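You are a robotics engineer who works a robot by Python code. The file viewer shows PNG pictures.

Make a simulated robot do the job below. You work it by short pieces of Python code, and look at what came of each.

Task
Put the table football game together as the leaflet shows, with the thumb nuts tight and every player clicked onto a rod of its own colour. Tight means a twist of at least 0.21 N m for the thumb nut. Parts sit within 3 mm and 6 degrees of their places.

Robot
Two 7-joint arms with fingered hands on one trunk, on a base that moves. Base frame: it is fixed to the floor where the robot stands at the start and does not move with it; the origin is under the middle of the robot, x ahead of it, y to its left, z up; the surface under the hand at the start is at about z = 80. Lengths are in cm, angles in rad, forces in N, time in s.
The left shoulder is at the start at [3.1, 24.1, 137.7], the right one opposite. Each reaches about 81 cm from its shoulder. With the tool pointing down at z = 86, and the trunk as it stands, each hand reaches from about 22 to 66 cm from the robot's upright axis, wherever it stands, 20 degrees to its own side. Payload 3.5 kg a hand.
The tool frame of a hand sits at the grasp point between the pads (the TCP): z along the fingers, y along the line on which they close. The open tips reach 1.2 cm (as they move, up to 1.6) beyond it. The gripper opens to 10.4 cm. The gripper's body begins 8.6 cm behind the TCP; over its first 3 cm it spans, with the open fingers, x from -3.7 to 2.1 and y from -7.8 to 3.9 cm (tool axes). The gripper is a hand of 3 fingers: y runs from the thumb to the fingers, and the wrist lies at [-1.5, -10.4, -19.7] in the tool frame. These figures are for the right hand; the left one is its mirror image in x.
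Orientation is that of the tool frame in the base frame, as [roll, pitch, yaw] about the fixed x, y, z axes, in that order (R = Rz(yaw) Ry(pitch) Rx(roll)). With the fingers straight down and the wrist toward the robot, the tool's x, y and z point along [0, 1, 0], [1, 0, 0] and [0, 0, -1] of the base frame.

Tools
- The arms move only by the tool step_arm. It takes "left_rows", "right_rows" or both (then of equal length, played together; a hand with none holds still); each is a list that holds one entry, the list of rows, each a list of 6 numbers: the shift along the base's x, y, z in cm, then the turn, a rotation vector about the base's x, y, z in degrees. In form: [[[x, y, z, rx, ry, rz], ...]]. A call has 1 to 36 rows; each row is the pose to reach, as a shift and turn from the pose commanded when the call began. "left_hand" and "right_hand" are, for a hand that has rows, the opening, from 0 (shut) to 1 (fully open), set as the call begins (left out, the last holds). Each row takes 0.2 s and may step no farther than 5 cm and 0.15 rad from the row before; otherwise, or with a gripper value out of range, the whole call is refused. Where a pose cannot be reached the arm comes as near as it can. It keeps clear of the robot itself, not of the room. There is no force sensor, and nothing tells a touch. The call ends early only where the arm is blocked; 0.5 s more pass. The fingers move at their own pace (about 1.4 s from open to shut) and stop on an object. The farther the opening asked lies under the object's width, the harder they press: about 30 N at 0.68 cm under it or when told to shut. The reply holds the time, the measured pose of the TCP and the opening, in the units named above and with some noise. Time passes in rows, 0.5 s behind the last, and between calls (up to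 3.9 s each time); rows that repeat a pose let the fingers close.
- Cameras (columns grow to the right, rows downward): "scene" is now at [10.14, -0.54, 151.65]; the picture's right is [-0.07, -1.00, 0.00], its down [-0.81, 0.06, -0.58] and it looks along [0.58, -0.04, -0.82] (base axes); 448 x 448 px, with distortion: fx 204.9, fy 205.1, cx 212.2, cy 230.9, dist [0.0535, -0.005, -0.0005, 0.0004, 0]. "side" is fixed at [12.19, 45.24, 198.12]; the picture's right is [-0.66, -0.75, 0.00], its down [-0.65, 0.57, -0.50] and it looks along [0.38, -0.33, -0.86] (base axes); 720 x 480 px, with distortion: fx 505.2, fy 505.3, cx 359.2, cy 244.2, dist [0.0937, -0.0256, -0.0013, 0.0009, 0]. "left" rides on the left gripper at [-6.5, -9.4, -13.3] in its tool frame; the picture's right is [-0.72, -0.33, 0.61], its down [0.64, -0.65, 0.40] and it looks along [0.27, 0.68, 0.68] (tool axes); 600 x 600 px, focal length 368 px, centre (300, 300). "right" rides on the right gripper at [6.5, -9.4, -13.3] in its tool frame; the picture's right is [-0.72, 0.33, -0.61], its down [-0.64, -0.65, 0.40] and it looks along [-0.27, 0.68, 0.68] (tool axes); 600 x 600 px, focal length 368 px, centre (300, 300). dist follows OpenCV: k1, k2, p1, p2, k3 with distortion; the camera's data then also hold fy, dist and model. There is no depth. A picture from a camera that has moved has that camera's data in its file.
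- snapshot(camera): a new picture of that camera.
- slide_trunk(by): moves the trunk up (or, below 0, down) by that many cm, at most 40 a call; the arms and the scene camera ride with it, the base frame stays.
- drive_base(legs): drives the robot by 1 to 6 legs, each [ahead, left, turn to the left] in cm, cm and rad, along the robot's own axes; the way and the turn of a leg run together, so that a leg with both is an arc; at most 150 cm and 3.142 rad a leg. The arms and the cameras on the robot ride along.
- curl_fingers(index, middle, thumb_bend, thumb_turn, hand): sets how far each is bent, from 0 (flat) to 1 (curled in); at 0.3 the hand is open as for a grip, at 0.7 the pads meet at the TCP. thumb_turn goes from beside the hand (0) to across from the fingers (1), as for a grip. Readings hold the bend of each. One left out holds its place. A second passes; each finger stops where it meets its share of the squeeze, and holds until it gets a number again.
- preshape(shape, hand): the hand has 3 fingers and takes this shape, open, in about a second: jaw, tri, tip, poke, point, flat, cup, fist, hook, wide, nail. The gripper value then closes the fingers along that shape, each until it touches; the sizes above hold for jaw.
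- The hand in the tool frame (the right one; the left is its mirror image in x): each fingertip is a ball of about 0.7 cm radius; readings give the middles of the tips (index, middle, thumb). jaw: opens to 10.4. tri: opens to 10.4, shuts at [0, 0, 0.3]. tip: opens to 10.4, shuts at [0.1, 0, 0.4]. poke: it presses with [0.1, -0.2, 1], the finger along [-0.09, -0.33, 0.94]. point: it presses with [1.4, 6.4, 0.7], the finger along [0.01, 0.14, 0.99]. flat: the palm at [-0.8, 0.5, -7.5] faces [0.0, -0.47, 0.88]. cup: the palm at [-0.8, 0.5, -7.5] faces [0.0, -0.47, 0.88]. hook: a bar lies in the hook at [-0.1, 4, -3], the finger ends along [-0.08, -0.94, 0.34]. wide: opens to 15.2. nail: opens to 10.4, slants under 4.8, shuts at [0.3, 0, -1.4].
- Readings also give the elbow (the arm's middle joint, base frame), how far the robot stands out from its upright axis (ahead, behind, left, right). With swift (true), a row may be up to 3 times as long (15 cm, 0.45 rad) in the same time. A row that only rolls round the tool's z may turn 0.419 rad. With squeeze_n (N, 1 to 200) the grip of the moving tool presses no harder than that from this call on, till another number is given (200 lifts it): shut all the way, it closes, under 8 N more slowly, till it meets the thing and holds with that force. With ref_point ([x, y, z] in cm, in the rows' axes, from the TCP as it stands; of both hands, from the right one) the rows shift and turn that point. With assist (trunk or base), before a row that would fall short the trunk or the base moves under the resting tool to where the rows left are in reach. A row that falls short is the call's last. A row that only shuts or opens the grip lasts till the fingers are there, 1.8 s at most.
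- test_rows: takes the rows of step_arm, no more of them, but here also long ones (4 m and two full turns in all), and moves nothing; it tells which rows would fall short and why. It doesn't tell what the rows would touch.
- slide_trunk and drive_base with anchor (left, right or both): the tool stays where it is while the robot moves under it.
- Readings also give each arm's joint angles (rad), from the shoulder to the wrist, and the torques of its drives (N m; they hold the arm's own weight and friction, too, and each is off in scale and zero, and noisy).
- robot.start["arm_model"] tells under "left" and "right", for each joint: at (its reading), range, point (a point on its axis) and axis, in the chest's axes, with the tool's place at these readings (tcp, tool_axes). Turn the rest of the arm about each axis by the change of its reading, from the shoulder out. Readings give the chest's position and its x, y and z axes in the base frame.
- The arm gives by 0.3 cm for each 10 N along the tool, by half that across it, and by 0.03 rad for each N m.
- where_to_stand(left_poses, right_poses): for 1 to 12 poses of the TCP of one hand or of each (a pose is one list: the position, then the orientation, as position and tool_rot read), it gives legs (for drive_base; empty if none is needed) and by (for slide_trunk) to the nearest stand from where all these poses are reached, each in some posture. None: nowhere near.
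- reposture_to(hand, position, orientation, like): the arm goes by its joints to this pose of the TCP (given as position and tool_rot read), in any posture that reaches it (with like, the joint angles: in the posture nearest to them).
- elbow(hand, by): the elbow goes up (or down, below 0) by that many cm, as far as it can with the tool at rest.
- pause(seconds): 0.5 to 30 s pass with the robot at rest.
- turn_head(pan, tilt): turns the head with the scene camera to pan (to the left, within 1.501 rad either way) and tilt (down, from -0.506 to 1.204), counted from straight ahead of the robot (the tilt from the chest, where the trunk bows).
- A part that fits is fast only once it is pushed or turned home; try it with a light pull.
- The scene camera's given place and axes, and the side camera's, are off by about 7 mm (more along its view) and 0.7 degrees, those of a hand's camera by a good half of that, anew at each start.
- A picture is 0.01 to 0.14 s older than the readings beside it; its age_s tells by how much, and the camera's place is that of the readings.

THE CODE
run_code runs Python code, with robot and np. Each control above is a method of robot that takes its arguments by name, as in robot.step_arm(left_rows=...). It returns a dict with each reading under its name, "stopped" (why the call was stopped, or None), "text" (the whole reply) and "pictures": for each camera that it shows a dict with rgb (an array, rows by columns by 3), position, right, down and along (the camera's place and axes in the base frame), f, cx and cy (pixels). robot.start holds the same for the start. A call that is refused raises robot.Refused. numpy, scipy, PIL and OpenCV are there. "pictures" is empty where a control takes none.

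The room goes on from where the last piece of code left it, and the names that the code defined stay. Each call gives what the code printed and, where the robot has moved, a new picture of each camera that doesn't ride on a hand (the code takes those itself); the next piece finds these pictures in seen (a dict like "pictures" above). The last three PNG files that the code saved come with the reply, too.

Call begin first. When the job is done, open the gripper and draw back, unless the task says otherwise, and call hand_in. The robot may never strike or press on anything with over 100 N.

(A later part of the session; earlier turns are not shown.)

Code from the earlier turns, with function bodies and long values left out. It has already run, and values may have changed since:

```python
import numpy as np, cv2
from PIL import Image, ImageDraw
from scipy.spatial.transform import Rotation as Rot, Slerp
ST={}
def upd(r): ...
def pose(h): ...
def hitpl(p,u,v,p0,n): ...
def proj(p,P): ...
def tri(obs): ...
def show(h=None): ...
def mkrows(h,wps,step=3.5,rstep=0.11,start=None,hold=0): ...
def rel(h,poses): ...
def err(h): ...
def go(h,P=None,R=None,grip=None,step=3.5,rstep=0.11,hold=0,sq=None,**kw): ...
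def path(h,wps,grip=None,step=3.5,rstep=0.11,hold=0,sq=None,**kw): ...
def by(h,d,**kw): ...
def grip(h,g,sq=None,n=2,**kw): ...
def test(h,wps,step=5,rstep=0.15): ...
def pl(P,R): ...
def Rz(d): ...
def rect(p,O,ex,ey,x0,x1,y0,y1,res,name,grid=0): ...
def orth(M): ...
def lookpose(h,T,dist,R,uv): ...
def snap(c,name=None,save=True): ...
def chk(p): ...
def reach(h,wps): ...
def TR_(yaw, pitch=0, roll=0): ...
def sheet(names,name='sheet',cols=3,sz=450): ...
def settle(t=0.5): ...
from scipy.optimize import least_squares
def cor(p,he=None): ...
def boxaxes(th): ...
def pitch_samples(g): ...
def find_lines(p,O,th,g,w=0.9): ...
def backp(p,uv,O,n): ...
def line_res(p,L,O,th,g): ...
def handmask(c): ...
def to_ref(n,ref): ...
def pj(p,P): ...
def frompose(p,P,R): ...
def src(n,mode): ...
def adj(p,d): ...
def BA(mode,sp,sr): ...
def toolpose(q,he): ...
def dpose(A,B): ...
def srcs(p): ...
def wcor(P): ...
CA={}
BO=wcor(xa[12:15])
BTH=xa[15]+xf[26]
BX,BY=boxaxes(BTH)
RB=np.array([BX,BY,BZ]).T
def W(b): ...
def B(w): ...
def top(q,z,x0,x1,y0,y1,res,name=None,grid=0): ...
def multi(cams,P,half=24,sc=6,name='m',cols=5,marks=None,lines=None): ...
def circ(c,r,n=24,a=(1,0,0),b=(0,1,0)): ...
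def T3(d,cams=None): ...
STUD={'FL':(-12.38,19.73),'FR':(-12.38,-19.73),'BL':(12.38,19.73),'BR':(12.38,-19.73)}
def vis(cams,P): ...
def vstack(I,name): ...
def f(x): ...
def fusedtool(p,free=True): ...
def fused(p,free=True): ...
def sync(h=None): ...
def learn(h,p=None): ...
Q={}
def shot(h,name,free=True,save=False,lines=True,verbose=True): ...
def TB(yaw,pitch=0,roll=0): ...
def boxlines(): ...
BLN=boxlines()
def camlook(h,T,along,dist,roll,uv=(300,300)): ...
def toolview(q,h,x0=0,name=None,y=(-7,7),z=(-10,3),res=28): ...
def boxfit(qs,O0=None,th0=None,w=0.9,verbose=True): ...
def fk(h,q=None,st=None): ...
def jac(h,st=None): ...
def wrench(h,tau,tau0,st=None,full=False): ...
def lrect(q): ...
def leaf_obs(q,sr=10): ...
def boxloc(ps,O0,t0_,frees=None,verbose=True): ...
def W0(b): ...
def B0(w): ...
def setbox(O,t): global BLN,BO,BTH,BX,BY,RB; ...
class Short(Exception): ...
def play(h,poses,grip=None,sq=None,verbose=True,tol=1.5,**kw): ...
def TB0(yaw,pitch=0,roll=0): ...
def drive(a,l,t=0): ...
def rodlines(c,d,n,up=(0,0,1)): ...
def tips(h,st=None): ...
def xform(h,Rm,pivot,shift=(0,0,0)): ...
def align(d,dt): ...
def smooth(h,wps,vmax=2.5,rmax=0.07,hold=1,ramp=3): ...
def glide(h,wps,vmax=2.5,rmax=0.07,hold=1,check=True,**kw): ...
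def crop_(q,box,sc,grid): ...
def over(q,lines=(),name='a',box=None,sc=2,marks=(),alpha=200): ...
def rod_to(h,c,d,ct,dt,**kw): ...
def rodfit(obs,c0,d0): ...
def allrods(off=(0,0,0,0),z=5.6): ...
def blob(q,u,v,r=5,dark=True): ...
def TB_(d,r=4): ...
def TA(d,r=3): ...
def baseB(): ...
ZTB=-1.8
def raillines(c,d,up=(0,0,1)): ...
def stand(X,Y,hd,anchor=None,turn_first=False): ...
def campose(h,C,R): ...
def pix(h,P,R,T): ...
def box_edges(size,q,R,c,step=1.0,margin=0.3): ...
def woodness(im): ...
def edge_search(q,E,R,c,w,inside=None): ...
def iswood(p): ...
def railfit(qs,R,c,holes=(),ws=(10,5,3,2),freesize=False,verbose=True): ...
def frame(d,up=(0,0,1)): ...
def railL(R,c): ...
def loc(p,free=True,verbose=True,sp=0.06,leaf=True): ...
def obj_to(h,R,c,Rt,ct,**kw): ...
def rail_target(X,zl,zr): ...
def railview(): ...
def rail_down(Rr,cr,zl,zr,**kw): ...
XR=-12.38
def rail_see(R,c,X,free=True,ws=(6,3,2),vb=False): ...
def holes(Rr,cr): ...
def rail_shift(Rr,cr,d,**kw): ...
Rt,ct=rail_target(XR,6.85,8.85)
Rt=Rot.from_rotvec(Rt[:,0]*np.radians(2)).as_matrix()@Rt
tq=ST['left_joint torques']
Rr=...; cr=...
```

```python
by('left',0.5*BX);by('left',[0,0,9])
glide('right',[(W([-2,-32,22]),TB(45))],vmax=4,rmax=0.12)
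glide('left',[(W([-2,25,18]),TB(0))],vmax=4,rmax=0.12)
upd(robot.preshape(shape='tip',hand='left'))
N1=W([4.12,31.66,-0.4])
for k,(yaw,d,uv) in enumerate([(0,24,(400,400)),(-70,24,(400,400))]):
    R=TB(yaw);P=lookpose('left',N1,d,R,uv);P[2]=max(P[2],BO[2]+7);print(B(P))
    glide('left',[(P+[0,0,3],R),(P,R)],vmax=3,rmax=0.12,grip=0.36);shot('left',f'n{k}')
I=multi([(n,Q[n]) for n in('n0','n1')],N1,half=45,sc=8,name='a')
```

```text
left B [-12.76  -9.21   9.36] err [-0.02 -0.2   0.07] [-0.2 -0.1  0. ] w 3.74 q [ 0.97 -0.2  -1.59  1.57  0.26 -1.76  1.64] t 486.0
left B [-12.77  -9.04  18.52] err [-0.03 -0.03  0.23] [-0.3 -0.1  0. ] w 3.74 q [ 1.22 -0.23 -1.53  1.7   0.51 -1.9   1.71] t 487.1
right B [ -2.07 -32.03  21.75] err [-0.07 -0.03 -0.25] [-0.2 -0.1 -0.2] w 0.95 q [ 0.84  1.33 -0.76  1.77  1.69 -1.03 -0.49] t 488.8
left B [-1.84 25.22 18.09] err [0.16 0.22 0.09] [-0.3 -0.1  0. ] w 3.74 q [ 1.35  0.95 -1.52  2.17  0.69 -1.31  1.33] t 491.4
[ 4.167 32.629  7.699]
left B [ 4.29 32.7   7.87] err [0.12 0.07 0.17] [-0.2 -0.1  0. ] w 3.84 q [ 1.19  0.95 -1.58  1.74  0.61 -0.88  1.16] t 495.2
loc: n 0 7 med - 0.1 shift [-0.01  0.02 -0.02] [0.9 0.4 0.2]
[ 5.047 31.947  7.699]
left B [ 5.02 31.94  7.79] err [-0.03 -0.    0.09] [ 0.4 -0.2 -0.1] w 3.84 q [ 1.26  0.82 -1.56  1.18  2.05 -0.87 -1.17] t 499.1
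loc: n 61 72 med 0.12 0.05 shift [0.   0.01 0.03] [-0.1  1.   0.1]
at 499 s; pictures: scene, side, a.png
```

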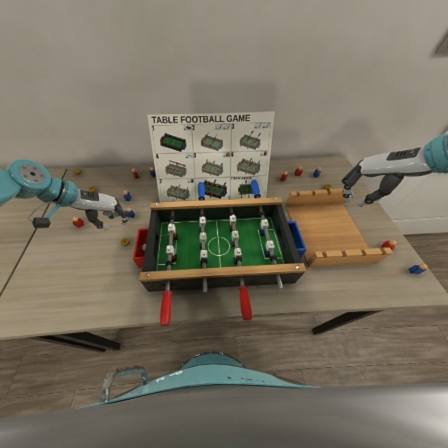

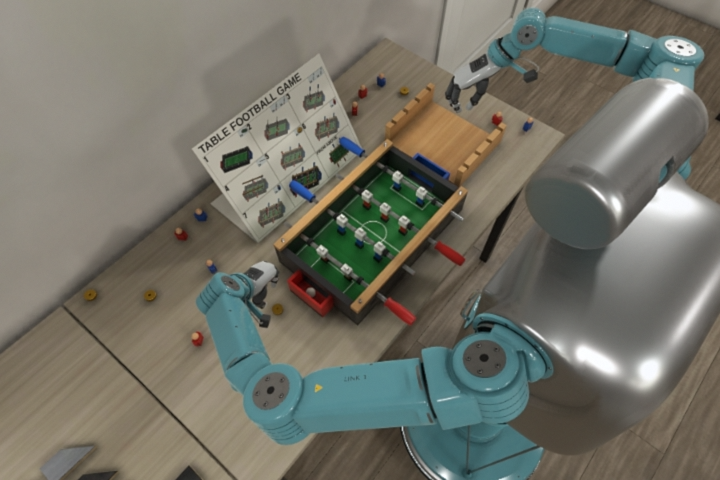

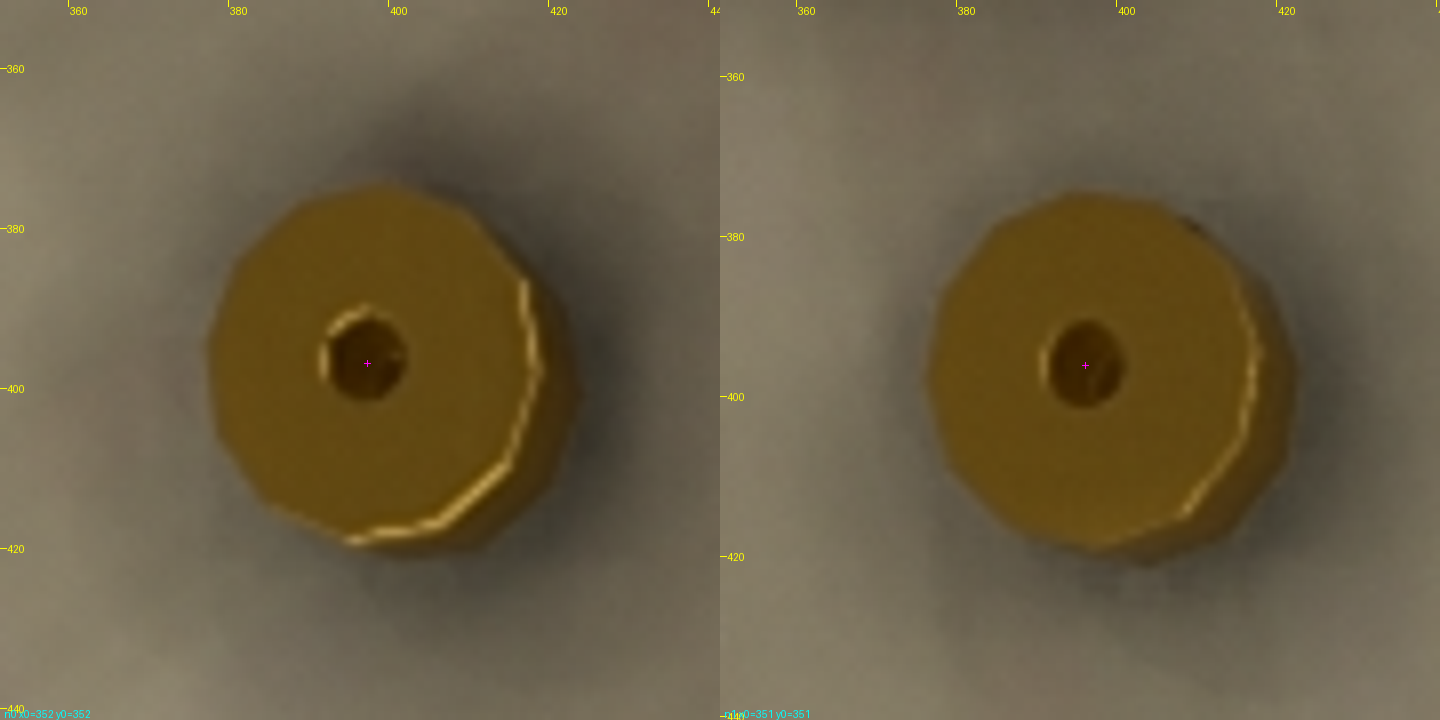

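```python
from scipy.spatial import ConvexHull
def nutmask(q):
    im=cv2.GaussianBlur(q['rgb'].astype('f4'),(0,0),0.6);r,g,b=im[...,0],im[...,1],im[...,2]
    return (r+g)/2-b*1.9-3
def contour_pts(F,u,v,rad,level=0):
    x0,y0=max(int(u-rad),0),max(int(v-rad),0);sub=F[y0:int(v+rad),x0:int(u+rad)];k=4
    big=cv2.resize(sub,None,fx=k,fy=k,interpolation=cv2.INTER_LINEAR)>level
    cs,_=cv2.findContours(big.astype(np.uint8),cv2.RETR_EXTERNAL,cv2.CHAIN_APPROX_NONE)
    cs=[c.reshape(-1,2) for c in cs if cv2.contourArea(c)>30*k*k]
    if not cs: return np.zeros((0,2))
    return (np.vstack(cs)[::3]+0.5)/k-0.5+[x0,y0]
def hulldist(uv,pts):
    eq=ConvexHull(uv).equations;return (pts@eq[:,:2].T+eq[:,2]).max(1)
NR,NH=1.35,1.2
def nutpts(c,ph,R=np.eye(3),r=None,h=None):
    """c: middle of the top face; ph: direction of a flat's normal"""
    r=r or NR;h=h or NH;a=ph+np.radians(15+30*np.arange(12));ring=np.c_[r*np.cos(a),r*np.sin(a),0*a]
    return c+np.vstack([ring,ring-[0,0,h]])@R.T
def nutL(c,ph,R=np.eye(3)):
    p=nutpts(c,ph,R);return [p[list(range(12))+[0]],p[list(range(12,24))+[12]],circ(c,0.3,16,R[:,0],R[:,1])]
obs=[(Q['n0'],),(Q['n1'],)]+[(CA[n],) for n in('cL0','cL3','cL4')]
CP=[contour_pts(nutmask(q),*proj(q,N1)[0],36) for q, in obs];HC=[blob(q,*proj(q,N1)[0],r=7 if i<2 else 4) for i,(q,) in enumerate(obs)]
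best=None
for ph0 in np.radians([0,10,20]):
    f=lambda x:np.concatenate([hulldist(proj(q,nutpts(x[:3],x[3],r=x[4],h=x[5])),cp) for (q,),cp in zip(obs,CP)]+[3*(proj(q,x[:3])[0]-hc) for (q,),hc in zip(obs,HC)])
    s=least_squares(f,np.r_[N1,ph0,1.35,1.2],loss='cauchy',f_scale=0.5,x_scale=[1,1,1,1,1,1]);print(B(s.x[:3]),np.degrees(s.x[3]-BTH)%30,s.x[4:],s.cost)
    if best is None or s.cost<best.cost: best=s
N1=best.x[:3];ph1=best.x[3];NR,NH=best.x[4:]
multi([(i,q) for i,(q,) in enumerate(obs)],N1,half=32,sc=5,name='a',lines=nutL(N1,ph1));
```

```text
Traceback (most recent call last):
  File "code105", line 23, in <module>
    CP=[contour_pts(nutmask(q),*proj(q,N1)[0],36) for q, in obs];HC=[blob(q,*proj(q,N1)[0],r=7 if i<2 else 4) for i,(q,) in enumerate(obs)]
        ~~~~~~~~~~~^^^^^^^^^^^^^^^^^^^^^^^^^^^^^^
  File "code105", line 8, in contour_pts
    big=cv2.resize(sub,None,fx=k,fy=k,interpolation=cv2.INTER_LINEAR)>level
        ~~~~~~~~~~^^^^^^^^^^^^^^^^^^^^^^^^^^^^^^^^^^^^^^^^^^^^^^^^^^^
cv2.error: OpenCV(4.12.0) /io/opencv/modules/imgproc/src/resize.cpp:4208: error: (-215:Assertion failed) !ssize.empty() in function 'resize'
at 499 s; pictures: none, as the robot has not moved
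```

```python
import inspect
print([k for k in Q.keys()][-12:]); print(list(CA.keys()))
q=shot('left','n2')
Image.fromarray(q['rgb']).resize((900,900),Image.BICUBIC).save('a.png')
s=snap('side'); Image.fromarray(s['rgb']).resize((1440,960),Image.BICUBIC).save('b.png')
multi([(n,Q[n]) for n in ('n0','n1','n2')],W([4.12,31.66,-0.4]),half=45,sc=5,name='c')
print(ST.keys())
```

```text
['g6', 'g7', 'g7l', 'g8', 'rods1', 'l0', 'l1', 'L3', 'r', 'l', 'n0', 'n1']
['cR0', 'cR1', 'cR2', 'cR3', 'cR4', 'cR5', 'cR6', 'cL0', 'cL1', 'cL2', 'cL3', 'cL4', 'cL5', 'cL6', 'L1', 'L2', 'R1']
loc: n 61 72 med 0.12 0.05 shift [0.   0.   0.03] [-0.1  1.   0.1]
dict_keys(['stopped', 'text', 'time', 'left_position', 'left_tool_rot', 'left_gripper_width', 'left_shape', 'left_bend', 'left_fingertips', 'left_joint angles', 'left_joint torques', 'left_elbow', 'right_position', 'right_tool_rot', 'right_gripper_width', 'right_shape', 'right_bend', 'right_fingertips', 'right_joint angles', 'right_joint torques', 'right_elbow', 'trunk travel left (down, up)', 'robot x, y, heading', 'stands out', 'chest position', 'chest axes', 'head pan, tilt', 'arm_model', "right joints allow a turn about the tool's z of", "left joints allow a turn about the tool's z of", 'taken', 'left hand out of reach, approached as far as the arm can', 'right hand out of reach, approached as far as the arm can', 'cut short'])
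at 499 s; pictures: side.png, b.png, c.png
```

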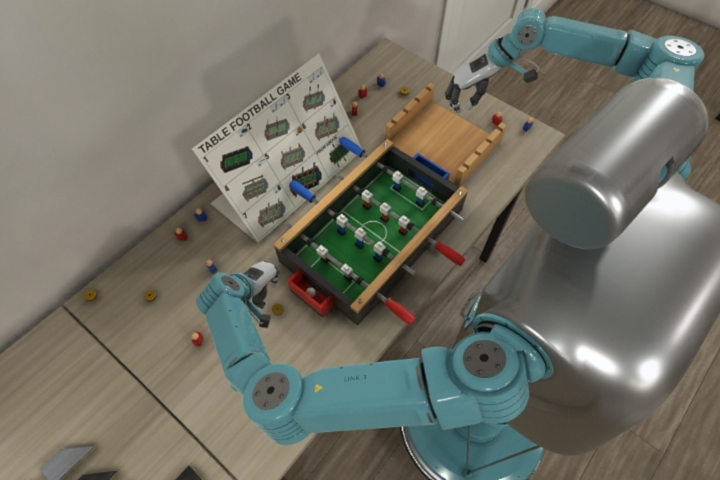

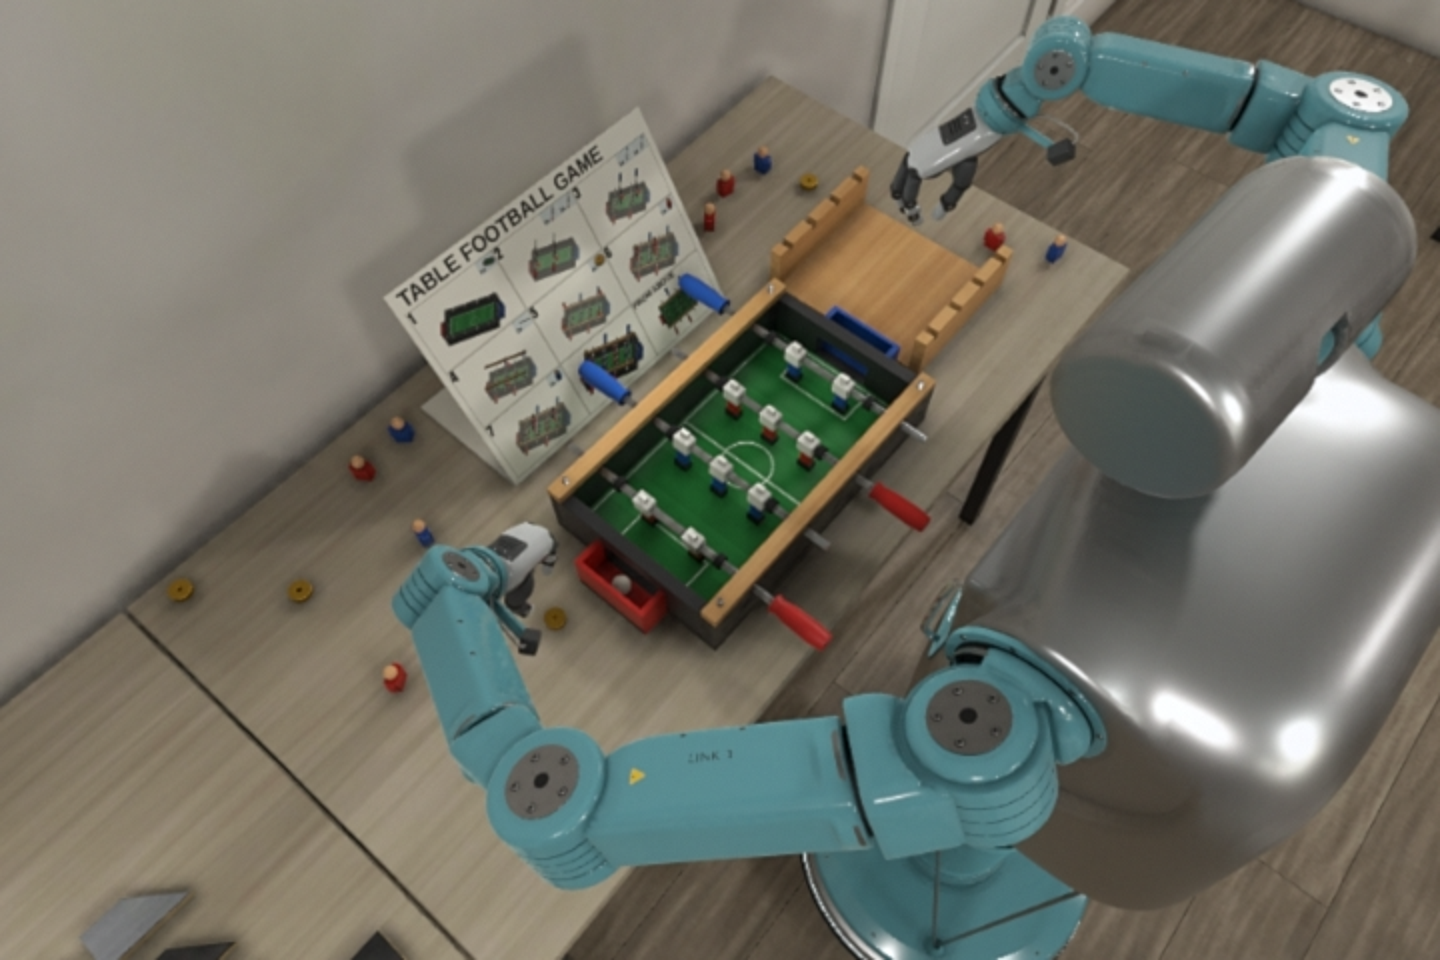

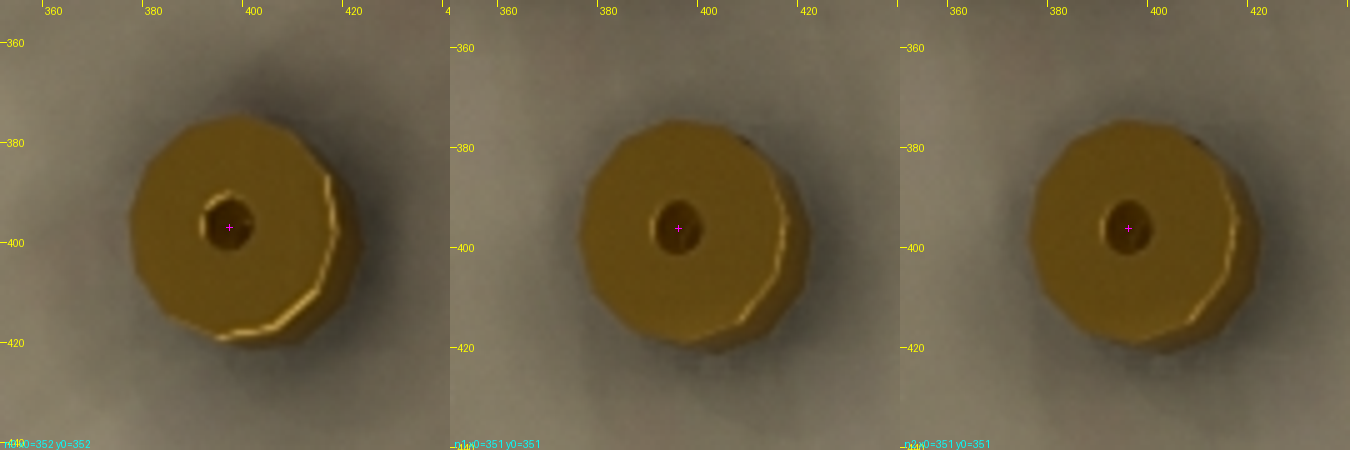

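```python
cams=[(n,q) for n,q in list(CA.items())+list(Q.items())]
ok=[]
P=W([4.12,31.66,-0.8])
for n,q in cams:
    d=P-q['position']
    if d@q['along']<3: continue
    u,v=proj(q,P)[0]
    if 10<u<590 and 10<v<590: ok.append((n,round(np.linalg.norm(d),1),round(np.degrees(np.arcsin(-d[2]/np.linalg.norm(d))))))
print(ok)
sel=sorted(ok,key=lambda t:t[2])[:10]
D=dict(cams)
multi([(t[0],D[t[0]]) for t in sel],P,half=20,sc=7,name='a',marks=[])
Image.fromarray(Q['n2']['rgb']).resize((900,900),Image.BICUBIC).save('b.png')
```

```text
[('cR5', np.float64(62.1), 31), ('cR6', np.float64(65.0), 29), ('cL0', np.float64(46.9), 50), ('cL1', np.float64(46.4), 47), ('cL2', np.float64(50.7), 46), ('cL3', np.float64(41.5), 59), ('g1', np.float64(40.3), 29), ('g2', np.float64(37.8), 22), ('g3', np.float64(39.0), 25), ('g4', np.float64(36.3), 63), ('g4l', np.float64(39.8), 59), ('g5', np.float64(86.1), 15), ('g7', np.float64(59.8), 18), ('g8', np.float64(52.9), 36), ('rods1', np.float64(59.7), 34), ('l0', np.float64(49.8), 77), ('l1', np.float64(48.6), 78), ('L3', np.float64(47.5), 59), ('l', np.float64(59.5), 23), ('n0', np.float64(24.8), 63), ('n1', np.float64(24.9), 63), ('n2', np.float64(24.9), 63)]
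at 499 s; pictures: a.png, b.png
```

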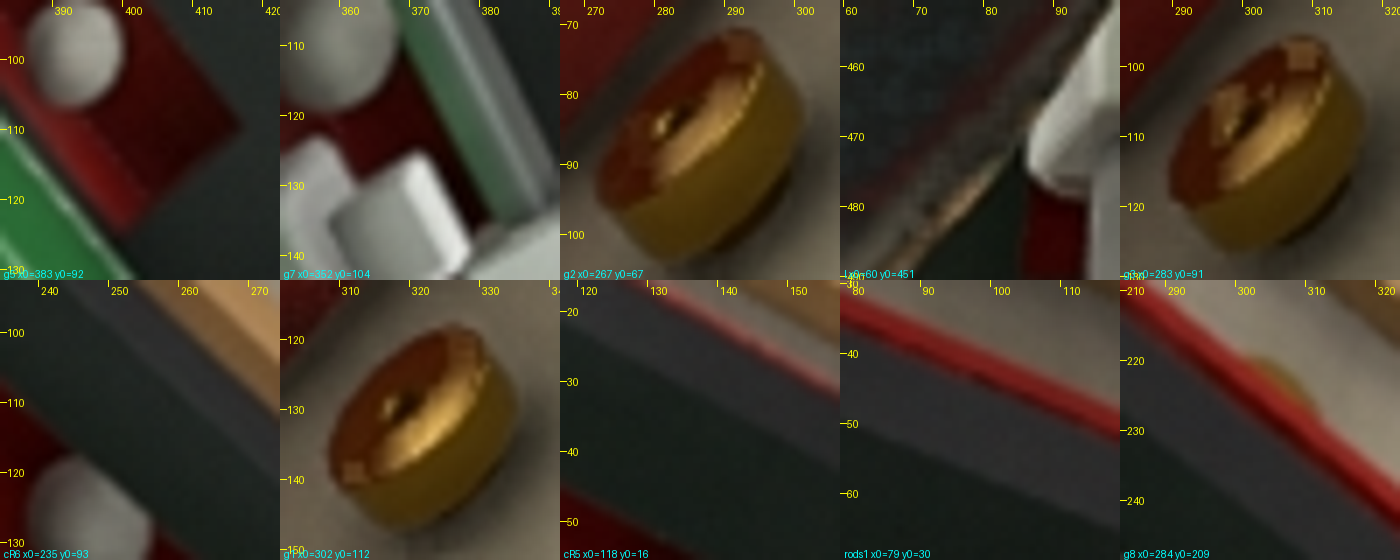

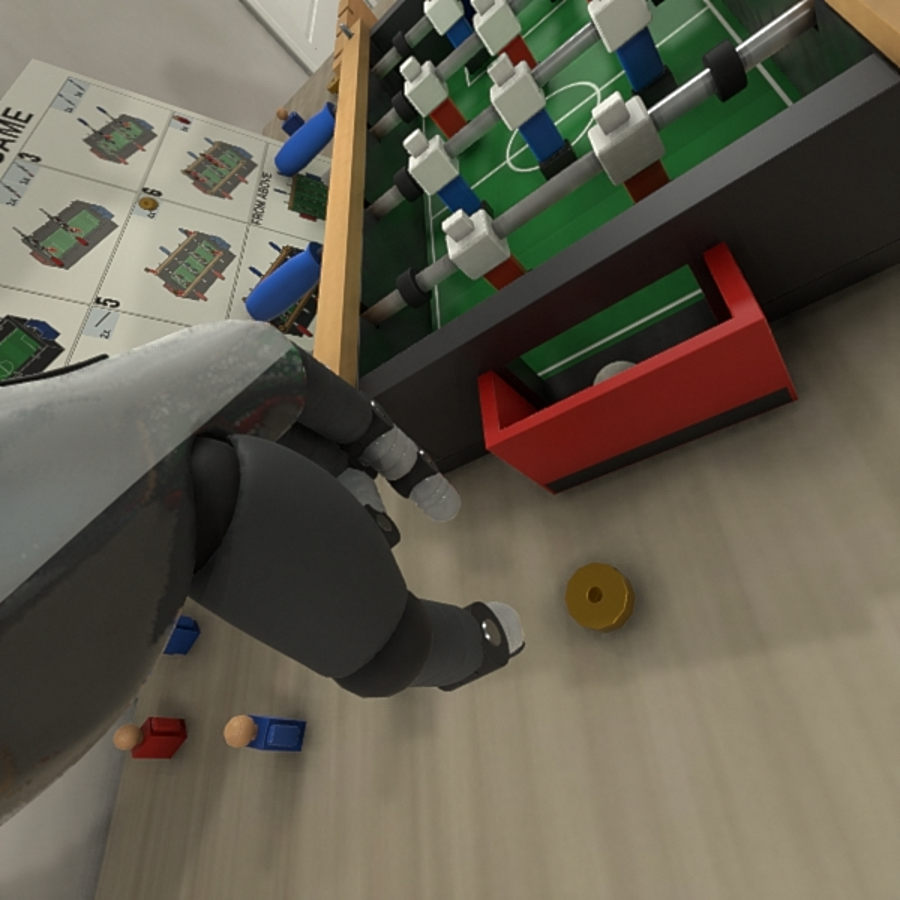

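```python
from scipy.optimize import least_squares
def nutmask(q):
    im=cv2.GaussianBlur(q['rgb'].astype('f4'),(0,0),0.6);r,g,b=im[...,0],im[...,1],im[...,2]
    return (r+g)/2-b*1.9-3
views=['n0','n1','n2','g1','g2','g3','g4','g4l']
C={}
for n in views:
    q=Q[n];u,v=proj(q,W([4.12,31.66,-0.9]))[0];d=np.linalg.norm(q['position']-W([4.12,31.66,-0.9]))
    C[n]=contour_pts(nutmask(q),u,v,368*2.0/d); print(n,len(C[n]))
views=[n for n in views if len(C[n])>20]
def res(x):
    out=[]
    for i,n in enumerate(views):
        q=Q[n];uv=proj(q,nutpts(W(x[:3]),x[3],r=x[4],h=x[5]))+(x[6+2*i:8+2*i])
        out.append(hulldist(uv,C[n])*0.5)
    out.append(x[6:]*1.0)
    return np.concatenate(out)
best=None
for ph in np.radians([0,10,20]):
    s=least_squares(res,np.r_[4.12,31.66,-0.4,ph,1.38,1.0,np.zeros(2*len(views))],loss='soft_l1',f_scale=0.2,x_scale=np.r_[[.1]*6,np.ones(2*len(views))])
    print(s.cost,s.x[:6].round(3),np.degrees(s.x[3]-BTH)%30,s.x[6:].round(1))
    if best is None or s.cost<best.cost: best=s
x=best.x;NR,NH=x[4],x[5]
multi([(n,Q[n]) for n in views],W(x[:3]),half=30,sc=5,name='a',cols=4,lines=nutL(W(x[:3]),x[3])+[circ(W([x[0],x[1],ZTB]),0.75,24,BX,BY)])
```

```text
n0 172
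n1 171
n2 171
g1 130
g2 176
g3 147
g4 125
g4l 105
162.6118153184115 [ 4.114 31.67  -0.117 -0.001  1.291  1.289] 22.38184672853088 [ 0.5 -0.5  0.2  0.1  0.2  0.1 -0.1  0.1 -1.6 -1.1 -0.5 -0.3  0.4  0.2  0.2  0. ]
158.74856275141903 [ 4.123 31.663 -0.18   0.229  1.298  1.216] 5.524040992759552 [ 0.2 -0.4  0.2  0.1  0.2  0.1 -0.   0.1 -1.3 -0.8 -0.4 -0.2  0.3  0.2  0.2  0.1]
158.74843983767752 [ 4.123 31.664 -0.176  0.229  1.297  1.22 ] 5.550942754055261 [ 0.2 -0.4  0.2  0.1  0.2  0.1 -0.   0.1 -1.4 -0.8 -0.4 -0.2  0.3  0.2  0.2  0.1]
at 499 s; pictures: a.png
```

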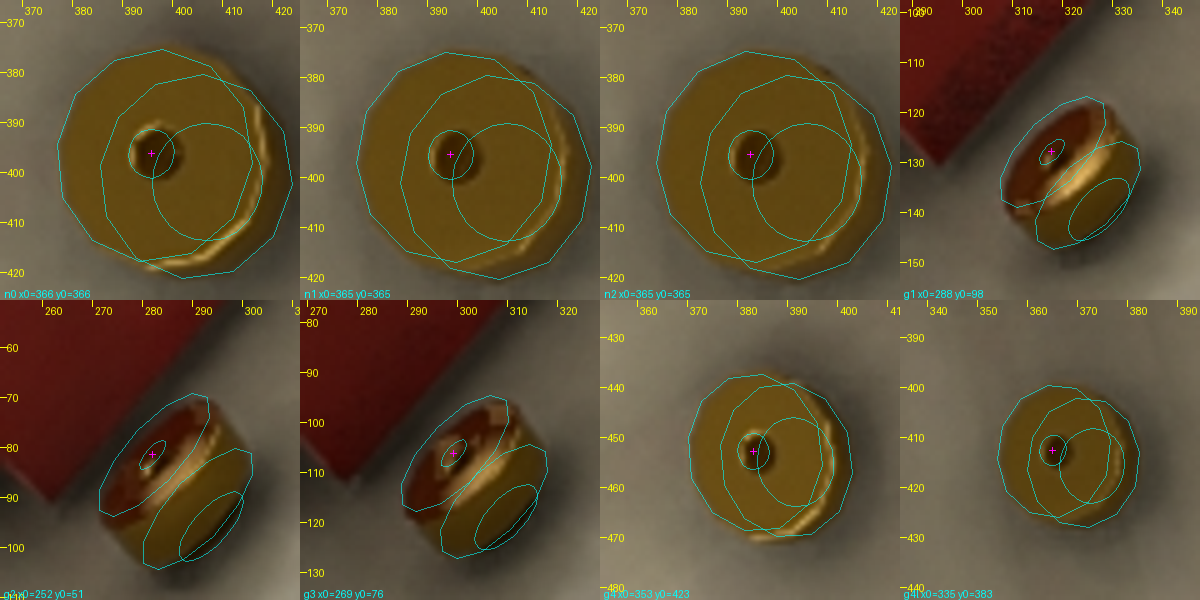

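```python
NR,NH=1.35,1.0
r=upd(robot.preshape(shape='tri',hand='left')); 
grip('left',0.37,sq=12)
print(tips('left'))
print(r['text'])
print(STUD)
for sx in (-12.38,12.38):
  P=W([sx,19.79,9.5])
  for y0,y1 in ((-70,60),(-70,-190)):
    ys=np.arange(y0,y1+np.sign(y1-y0),np.sign(y1-y0)*10)
    t=test('left',[(W([5,31,14]),TB(-70)),(P,TB(-70))]+[(P,TB(y)) for y in ys[1:]])
    print(sx,list(ys[1:]),t[:600])
```

```text
left B [ 5.12 31.89  7.66] err [ 0.08 -0.06 -0.04] [ 0.3 -0.2 -0.1] w 3.75 q [ 1.26  0.82 -1.55  1.17  2.05 -0.86 -1.17] t 502.1
[[63.016 26.379 89.093]
 [64.616 27.268 89.144]
 [61.291 31.512 89.202]]
time: 500.0
left_position: [62.59, 29.12, 89.52]
left_tool_rot: [-3.137, -0.004, 0.48]
left_gripper_width: 9.98
left_shape: tri
left_bend: [0.33, 0.35, 0.3, 0.98]
left_fingertips: [[-0.74, 5.35, 0.45], [1.01, 5.28, 0.43], [-0.07, -5.95, 0.15]]
left_joint angles: [1.26, 0.817, -1.553, 1.173, 2.049, -0.864, -1.173]
left_joint torques: [12.99, 1.46, 4.28, 1.18, 0.35, -0.02, 0.04]
left_elbow: [32.85, 42.4, 119.22]
right_position: [63.92, -35.18, 103.62]
right_tool_rot: [-3.14, 0.003, 2.486]
right_gripper_width: 0.95
right_shape: jaw
right_bend: [0.66, 0.66, 0.67, 1.0]
right_fingertips: [[0.6, 1.19, 0.46], [-1.09, 1.18, 0.36], [0.01, -1.35, 0.27]]
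right_joint angles: [0.867, 1.335, -0.799, 1.77, 1.696, -1.025, -0.49]
right_joint torques: [8.53, 7.45, 6.23, 0.47, 0.34, 0.48, 0.07]
right_elbow: [33.09, -55.56, 122.81]
trunk travel left (down, up): [-37.4, 38.0]
robot x, y, heading: [13.06, -4.49, 0.14]
stands out: [57.5, 24.0, 50.2, 59.5]
chest position: [16.13, -4.26, 127.84]
chest axes: [[0.9879, 0.135, -0.0764], [-0.1354, 0.9908, 0.0], [0.0757, 0.0103, 0.9971]]
head pan, tilt: [-0.07, 0.955]
{'FL': (-12.38, 19.73), 'FR': (-12.38, -19.73), 'BL': (12.38, 19.73), 'BR': (12.38, -19.73)}
-12.38 [np.int64(-60), np.int64(-50), np.int64(-40), np.int64(-30), np.int64(-20), np.int64(-10), np.int64(0), np.int64(10), np.int64(20), np.int64(30), np.int64(40), np.int64(50), np.int64(60)] every row is in reach
left fingertips at the last pose, as now bent (base frame): [[48.6, 16.8, 91.0], [47.0, 17.5, 91.0], [45.8, 12.3, 91.1]]
-12.38 [np.int64(-80), np.int64(-90), np.int64(-100), np.int64(-110), np.int64(-120), np.int64(-130), np.int64(-140), np.int64(-150), np.int64(-160), np.int64(-170), np.int64(-180), np.int64(-190)] every row is in reach
left fingertips at the last pose, as now bent (base frame): [[44.3, 15.8, 91.0], [44.2, 14.0, 91.0], [49.5, 14.7, 91.1]]
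12.38 [np.int64(-60), np.int64(-50), np.int64(-40), np.int64(-30), np.int64(-20), np.int64(-10), np.int64(0), np.int64(10), np.int64(20), np.int64(30), np.int64(40), np.int64(50), np.int64(60)] every row is in reach
left fingertips at the last pose, as now bent (base frame): [[73.2, 20.1, 91.0], [71.5, 20.8, 91.0], [70.3, 15.6, 91.1]]
12.38 [np.int64(-80), np.int64(-90), np.int64(-100), np.int64(-110), np.int64(-120), np.int64(-130), np.int64(-140), np.int64(-150), np.int64(-160), np.int64(-170), np.int64(-180), np.int64(-190)] left hand would fall short: row 9, 10, 11, 12, 13, 14, 15, 16, 17, 18, 19, 20, 21, 22, 23, 24, 25, 26, 27, 28, 29 (row 9: the arm is stretched; short by 0.2 cm and 0.105 rad; no clear posture reaches the last pose from here; it does with the base 10.0 cm ahead and 0.0 to the left and the trunk moved by -15.0; with assist the robot looks for a place from which the rows are in reach)
left fingertips at the last pose, as now bent (base frame): [[68.8, 19.1, 91.0], [68.7, 17.3, 91.0], [74.1, 17.9, 91.1]]
at 502 s; pictures: scene, side
```

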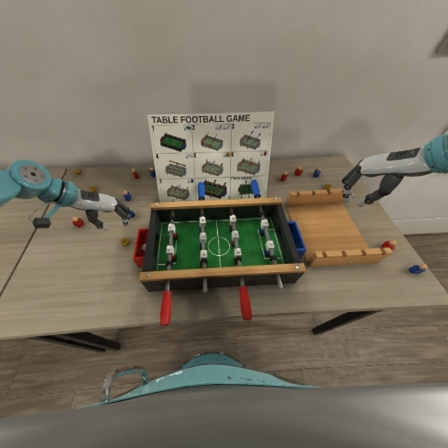

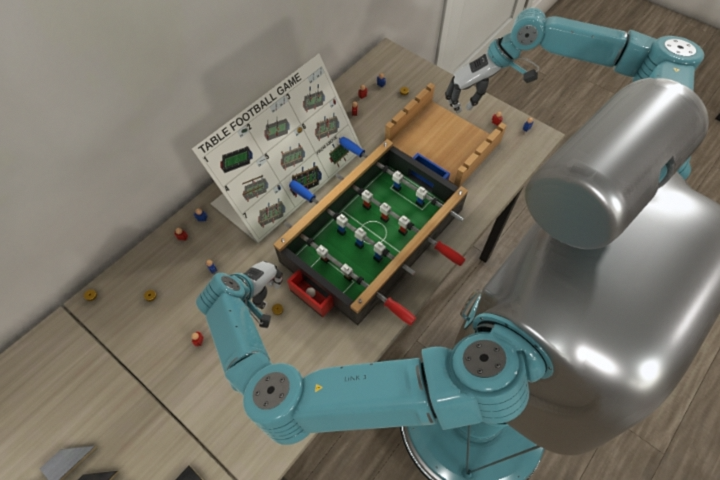

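```python
N1=np.array([4.12,31.66,-0.38])
yw=-24.5
glide('left',[(W([N1[0],N1[1],6]),TB(yw)),(W([N1[0],N1[1],2.0]),TB(yw))],vmax=2.0,rmax=0.12,hold=2)
q=shot('left','n3')
print(ST['left_fingertips'])
tp=tips('left')
over(q,nutL(W(N1),BTH+np.radians(5.5))+[circ(t,0.7,16,q['right'],q['down']) for t in tp],'a',box=(220,220,460,460),sc=4)
```

```text
left B [ 4.13 31.54  2.04] err [ 0.01 -0.12  0.04] [-0.   0.2 -0. ] w 3.75 q [ 1.22  0.88 -1.78  1.5   0.9  -0.44  0.6 ] t 505.8
loc: n 11 11 med 0.05 0.09 shift [-0.05  0.06 -0.03] [ 0.5 -0.1 -0.4]
[[-0.89, 2.63, 0.41], [0.94, 2.58, 0.37], [-0.05, -2.72, 0.33]]
at 506 s; pictures: scene, side, a.png
```

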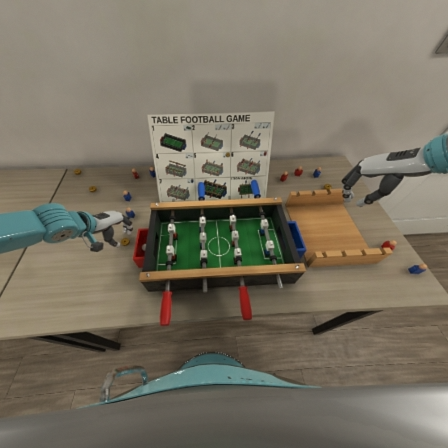

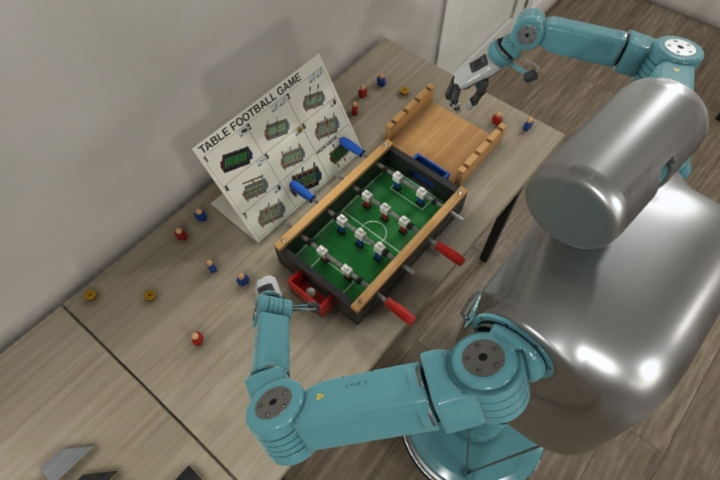

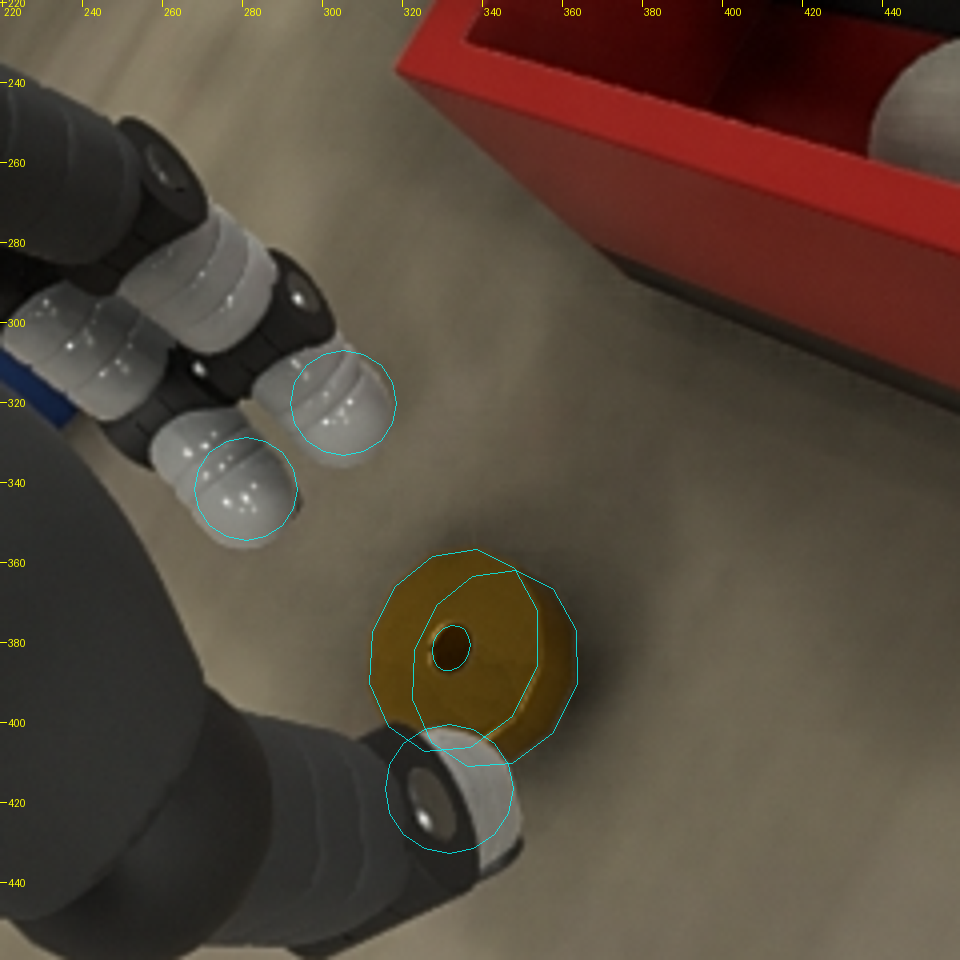

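```python
glide('left',[(W([N1[0],N1[1],-0.48]),TB(yw))],vmax=1.0,hold=2)
grip('left',0.0,sq=10,n=6)
print(ST['left_fingertips'],ST['left_gripper_width'])
q=shot('left','n4')
tp=tips('left')
over(q,nutL(W(N1),BTH+np.radians(5.5))+[circ(t,0.7,16,q['right'],q['down']) for t in tp],'a',box=(240,260,400,420),sc=6)
```

```text
left B [ 4.08 31.73 -0.41] err [-0.04  0.07  0.07] [-0.   0.2 -0. ] w 3.75 q [ 1.17  0.85 -1.77  1.42  0.88 -0.39  0.6 ] t 507.3
left B [ 4.08 31.72 -0.41] err [-0.04  0.06  0.07] [-0.   0.2 -0. ] w 2.16 q [ 1.17  0.85 -1.77  1.42  0.88 -0.39  0.6 ] t 509.5
[[-0.97, 1.77, 0.35], [0.91, 1.81, 0.38], [-0.03, -1.71, 0.32]] 2.16
loc: n 8 0 med 0.02 - shift [-0.    0.12 -0.04] [0.7 0.4 0.7]
at 510 s; pictures: scene, side, a.png
```

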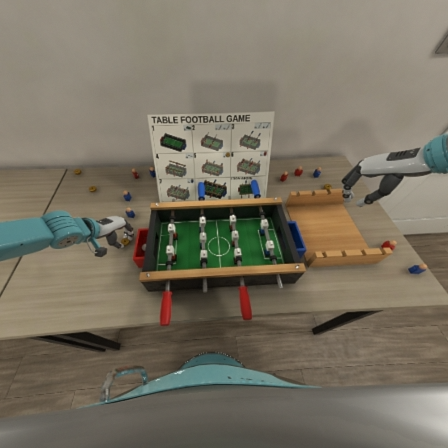

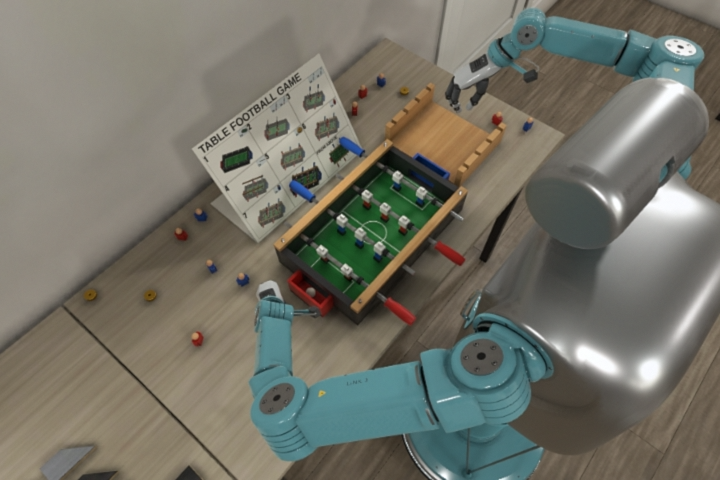

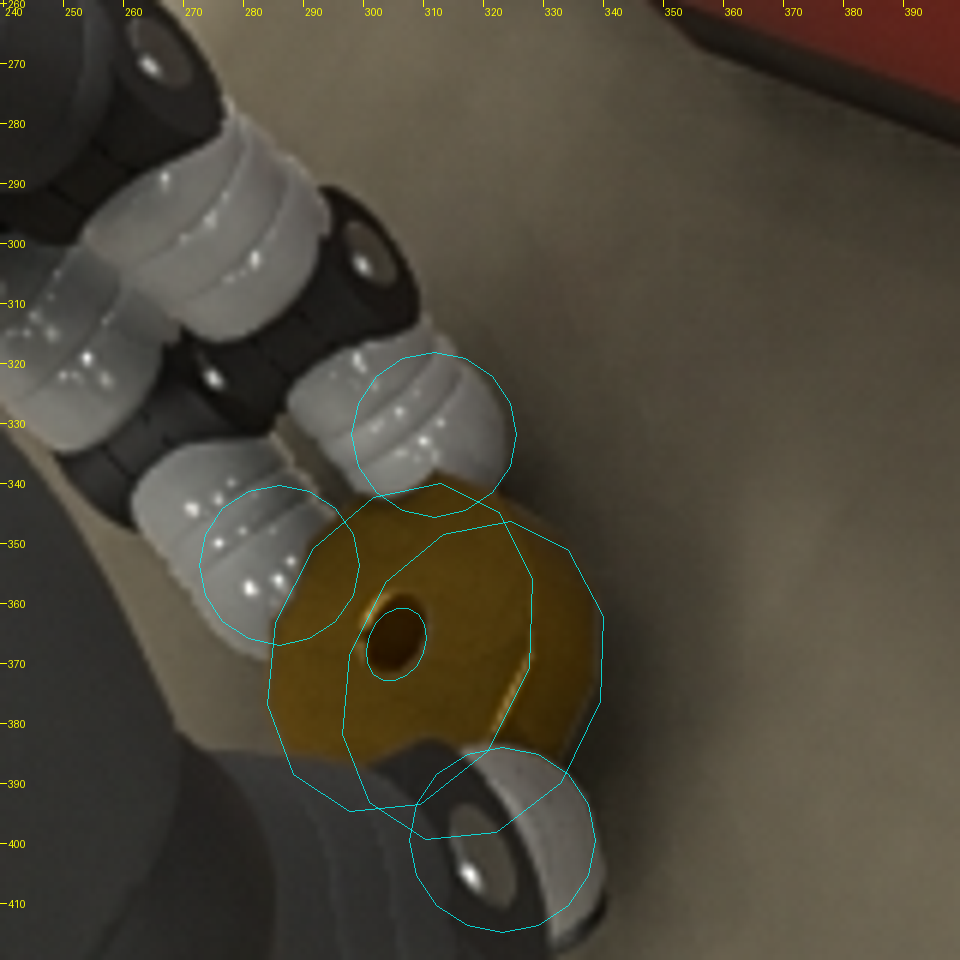

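```python
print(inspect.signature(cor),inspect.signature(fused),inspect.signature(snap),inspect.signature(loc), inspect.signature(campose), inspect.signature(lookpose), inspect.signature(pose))
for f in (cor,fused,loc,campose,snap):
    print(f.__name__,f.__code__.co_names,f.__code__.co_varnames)
print(Q['n4'].keys())
glide('left',[(W([N1[0],N1[1],2.0]),TB(yw))],vmax=0.8,hold=1)
glide('left',[(W([N1[0],N1[1],13.0]),TB(yw)),(W([-12.38,19.79,12.5]),TB(0))],vmax=2.5,hold=2)
q=shot('left','n5')
over(q,BLN,'a',sc=1.5)
```

```text
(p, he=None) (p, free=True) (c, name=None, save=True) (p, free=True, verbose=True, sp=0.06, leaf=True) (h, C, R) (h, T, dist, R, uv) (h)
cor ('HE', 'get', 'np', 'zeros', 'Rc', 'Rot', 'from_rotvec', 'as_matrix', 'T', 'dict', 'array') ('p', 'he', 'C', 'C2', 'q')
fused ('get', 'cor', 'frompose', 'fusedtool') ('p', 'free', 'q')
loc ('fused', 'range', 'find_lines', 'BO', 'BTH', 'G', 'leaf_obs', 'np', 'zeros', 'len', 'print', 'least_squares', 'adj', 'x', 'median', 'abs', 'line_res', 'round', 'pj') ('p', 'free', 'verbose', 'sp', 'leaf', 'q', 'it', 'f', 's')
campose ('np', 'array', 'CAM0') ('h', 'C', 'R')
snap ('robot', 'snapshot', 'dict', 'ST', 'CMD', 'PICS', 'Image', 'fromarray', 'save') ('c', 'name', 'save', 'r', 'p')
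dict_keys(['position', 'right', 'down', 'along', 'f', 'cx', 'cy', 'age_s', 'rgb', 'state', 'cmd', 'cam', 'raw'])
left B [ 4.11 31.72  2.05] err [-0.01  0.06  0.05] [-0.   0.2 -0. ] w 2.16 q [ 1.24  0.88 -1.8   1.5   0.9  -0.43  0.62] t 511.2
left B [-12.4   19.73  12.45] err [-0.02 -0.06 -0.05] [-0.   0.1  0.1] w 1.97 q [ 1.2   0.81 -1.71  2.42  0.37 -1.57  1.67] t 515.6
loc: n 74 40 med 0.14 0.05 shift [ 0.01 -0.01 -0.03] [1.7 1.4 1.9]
at 516 s; pictures: scene, side, a.png
```

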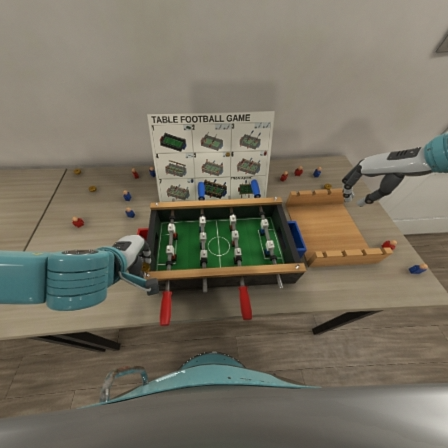

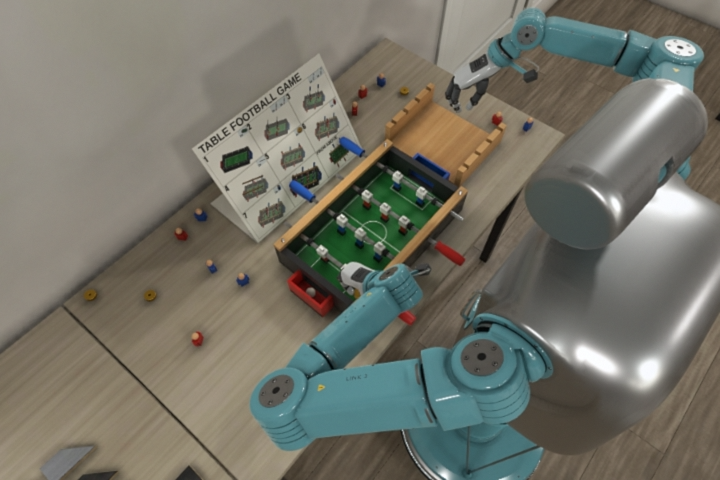

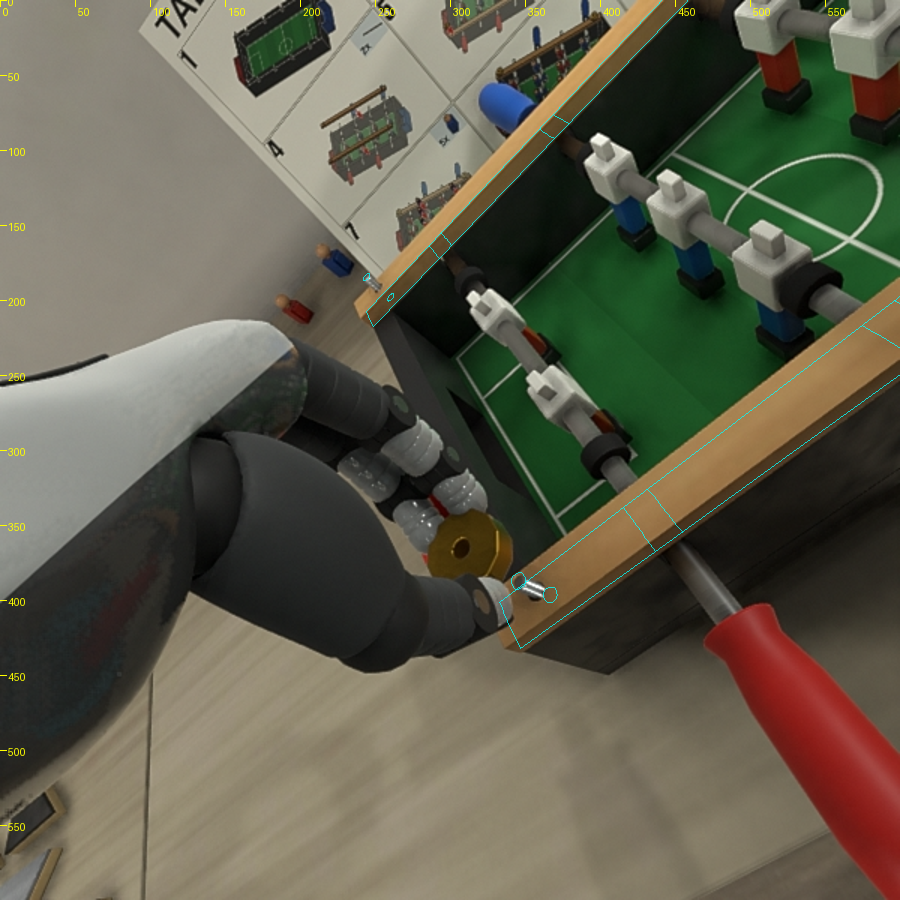

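```python
import time
TC={}
for h,n in (('left','n5'),('right','g3')):
    p=Q[n]['raw'] if isinstance(Q[n].get('raw'),dict) else None
    print(h,p['cam'])
for n in Q:
    p=Q[n].get('raw')
    if not isinstance(p,dict) or 'state' not in p: continue
    h=p['cam'];c=cor(p);P=np.array(p['state'][h+'_position']);R=Rot.from_euler('xyz',p['state'][h+'_tool_rot']).as_matrix()
    TC.setdefault(h,[]).append(np.r_[R.T@(c['position']-P),R.T@c['right'],R.T@c['down'],R.T@c['along'],c['f'],c['cx'],c['cy']])
for h in TC: a=np.array(TC[h]);print(h,len(a),np.median(a,0).round(3),a.std(0).round(3));TC[h]=np.median(a,0)
def tcam(q):
    a=TC[q['cam']];return dict(position=a[:3],right=a[3:6],down=a[6:9],along=a[9:12],f=a[12],cx=a[13],cy=a[14],rgb=q['rgb'])
def toolof(q):
    """tool pose (world) that belongs to the localised camera q"""
    t=tcam(q);R=np.c_[q['right'],q['down'],q['along']]@np.c_[t['right'],t['down'],t['along']].T
    return q['position']-R@t['position'],R
FLIP=np.diag([1.,-1,-1])
for n in ('n4','n5'):
    P,R=toolof(Q[n]);print(B(P),(RB.T@R).round(3))
ims=[]
for n in ('n4','n5'):
    t=tcam(Q[n]);ims.append(over(t,nutL(np.array([0,0.13,-0.07]),0,FLIP),None,box=(270,325,370,425),sc=7))
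I=Image.new('RGB',(1400,700));I.paste(ims[0],(0,0));I.paste(ims[1],(700,0));I.save('a.png')
over(Q['n5'],[circ(W([-12.38,19.79,z]),0.3,16,BX,BY) for z in (7.73,8.87)],'b',box=(330,370,390,410),sc=14)
```

```text
left left
right left
right 14 [  6.727  -9.65  -13.05   -0.708   0.332  -0.623  -0.65   -0.651   0.393  -0.275   0.683   0.676 368.2   300.    300.   ] [0.096 0.069 0.096 0.001 0.001 0.001 0.001 0.001 0.001 0.001 0.001 0.001 0.    0.    0.   ]
left 22 [ -6.733  -9.842 -13.464  -0.715  -0.327   0.618   0.643  -0.654   0.399   0.273   0.683   0.678 368.2   300.    300.   ] [0.139 0.067 0.087 0.001 0.002 0.001 0.001 0.001 0.002 0.002 0.001 0.001 0.    0.    0.   ]
[ 4.133 31.694 -0.428] [[ 0.414  0.911 -0.004]
 [ 0.91  -0.414  0.   ]
 [-0.002 -0.003 -1.   ]]
[-12.294  19.702  12.539] [[-0.005  1.    -0.003]
 [ 1.     0.005  0.002]
 [ 0.002 -0.003 -1.   ]]
at 516 s; pictures: a.png, b.png
```

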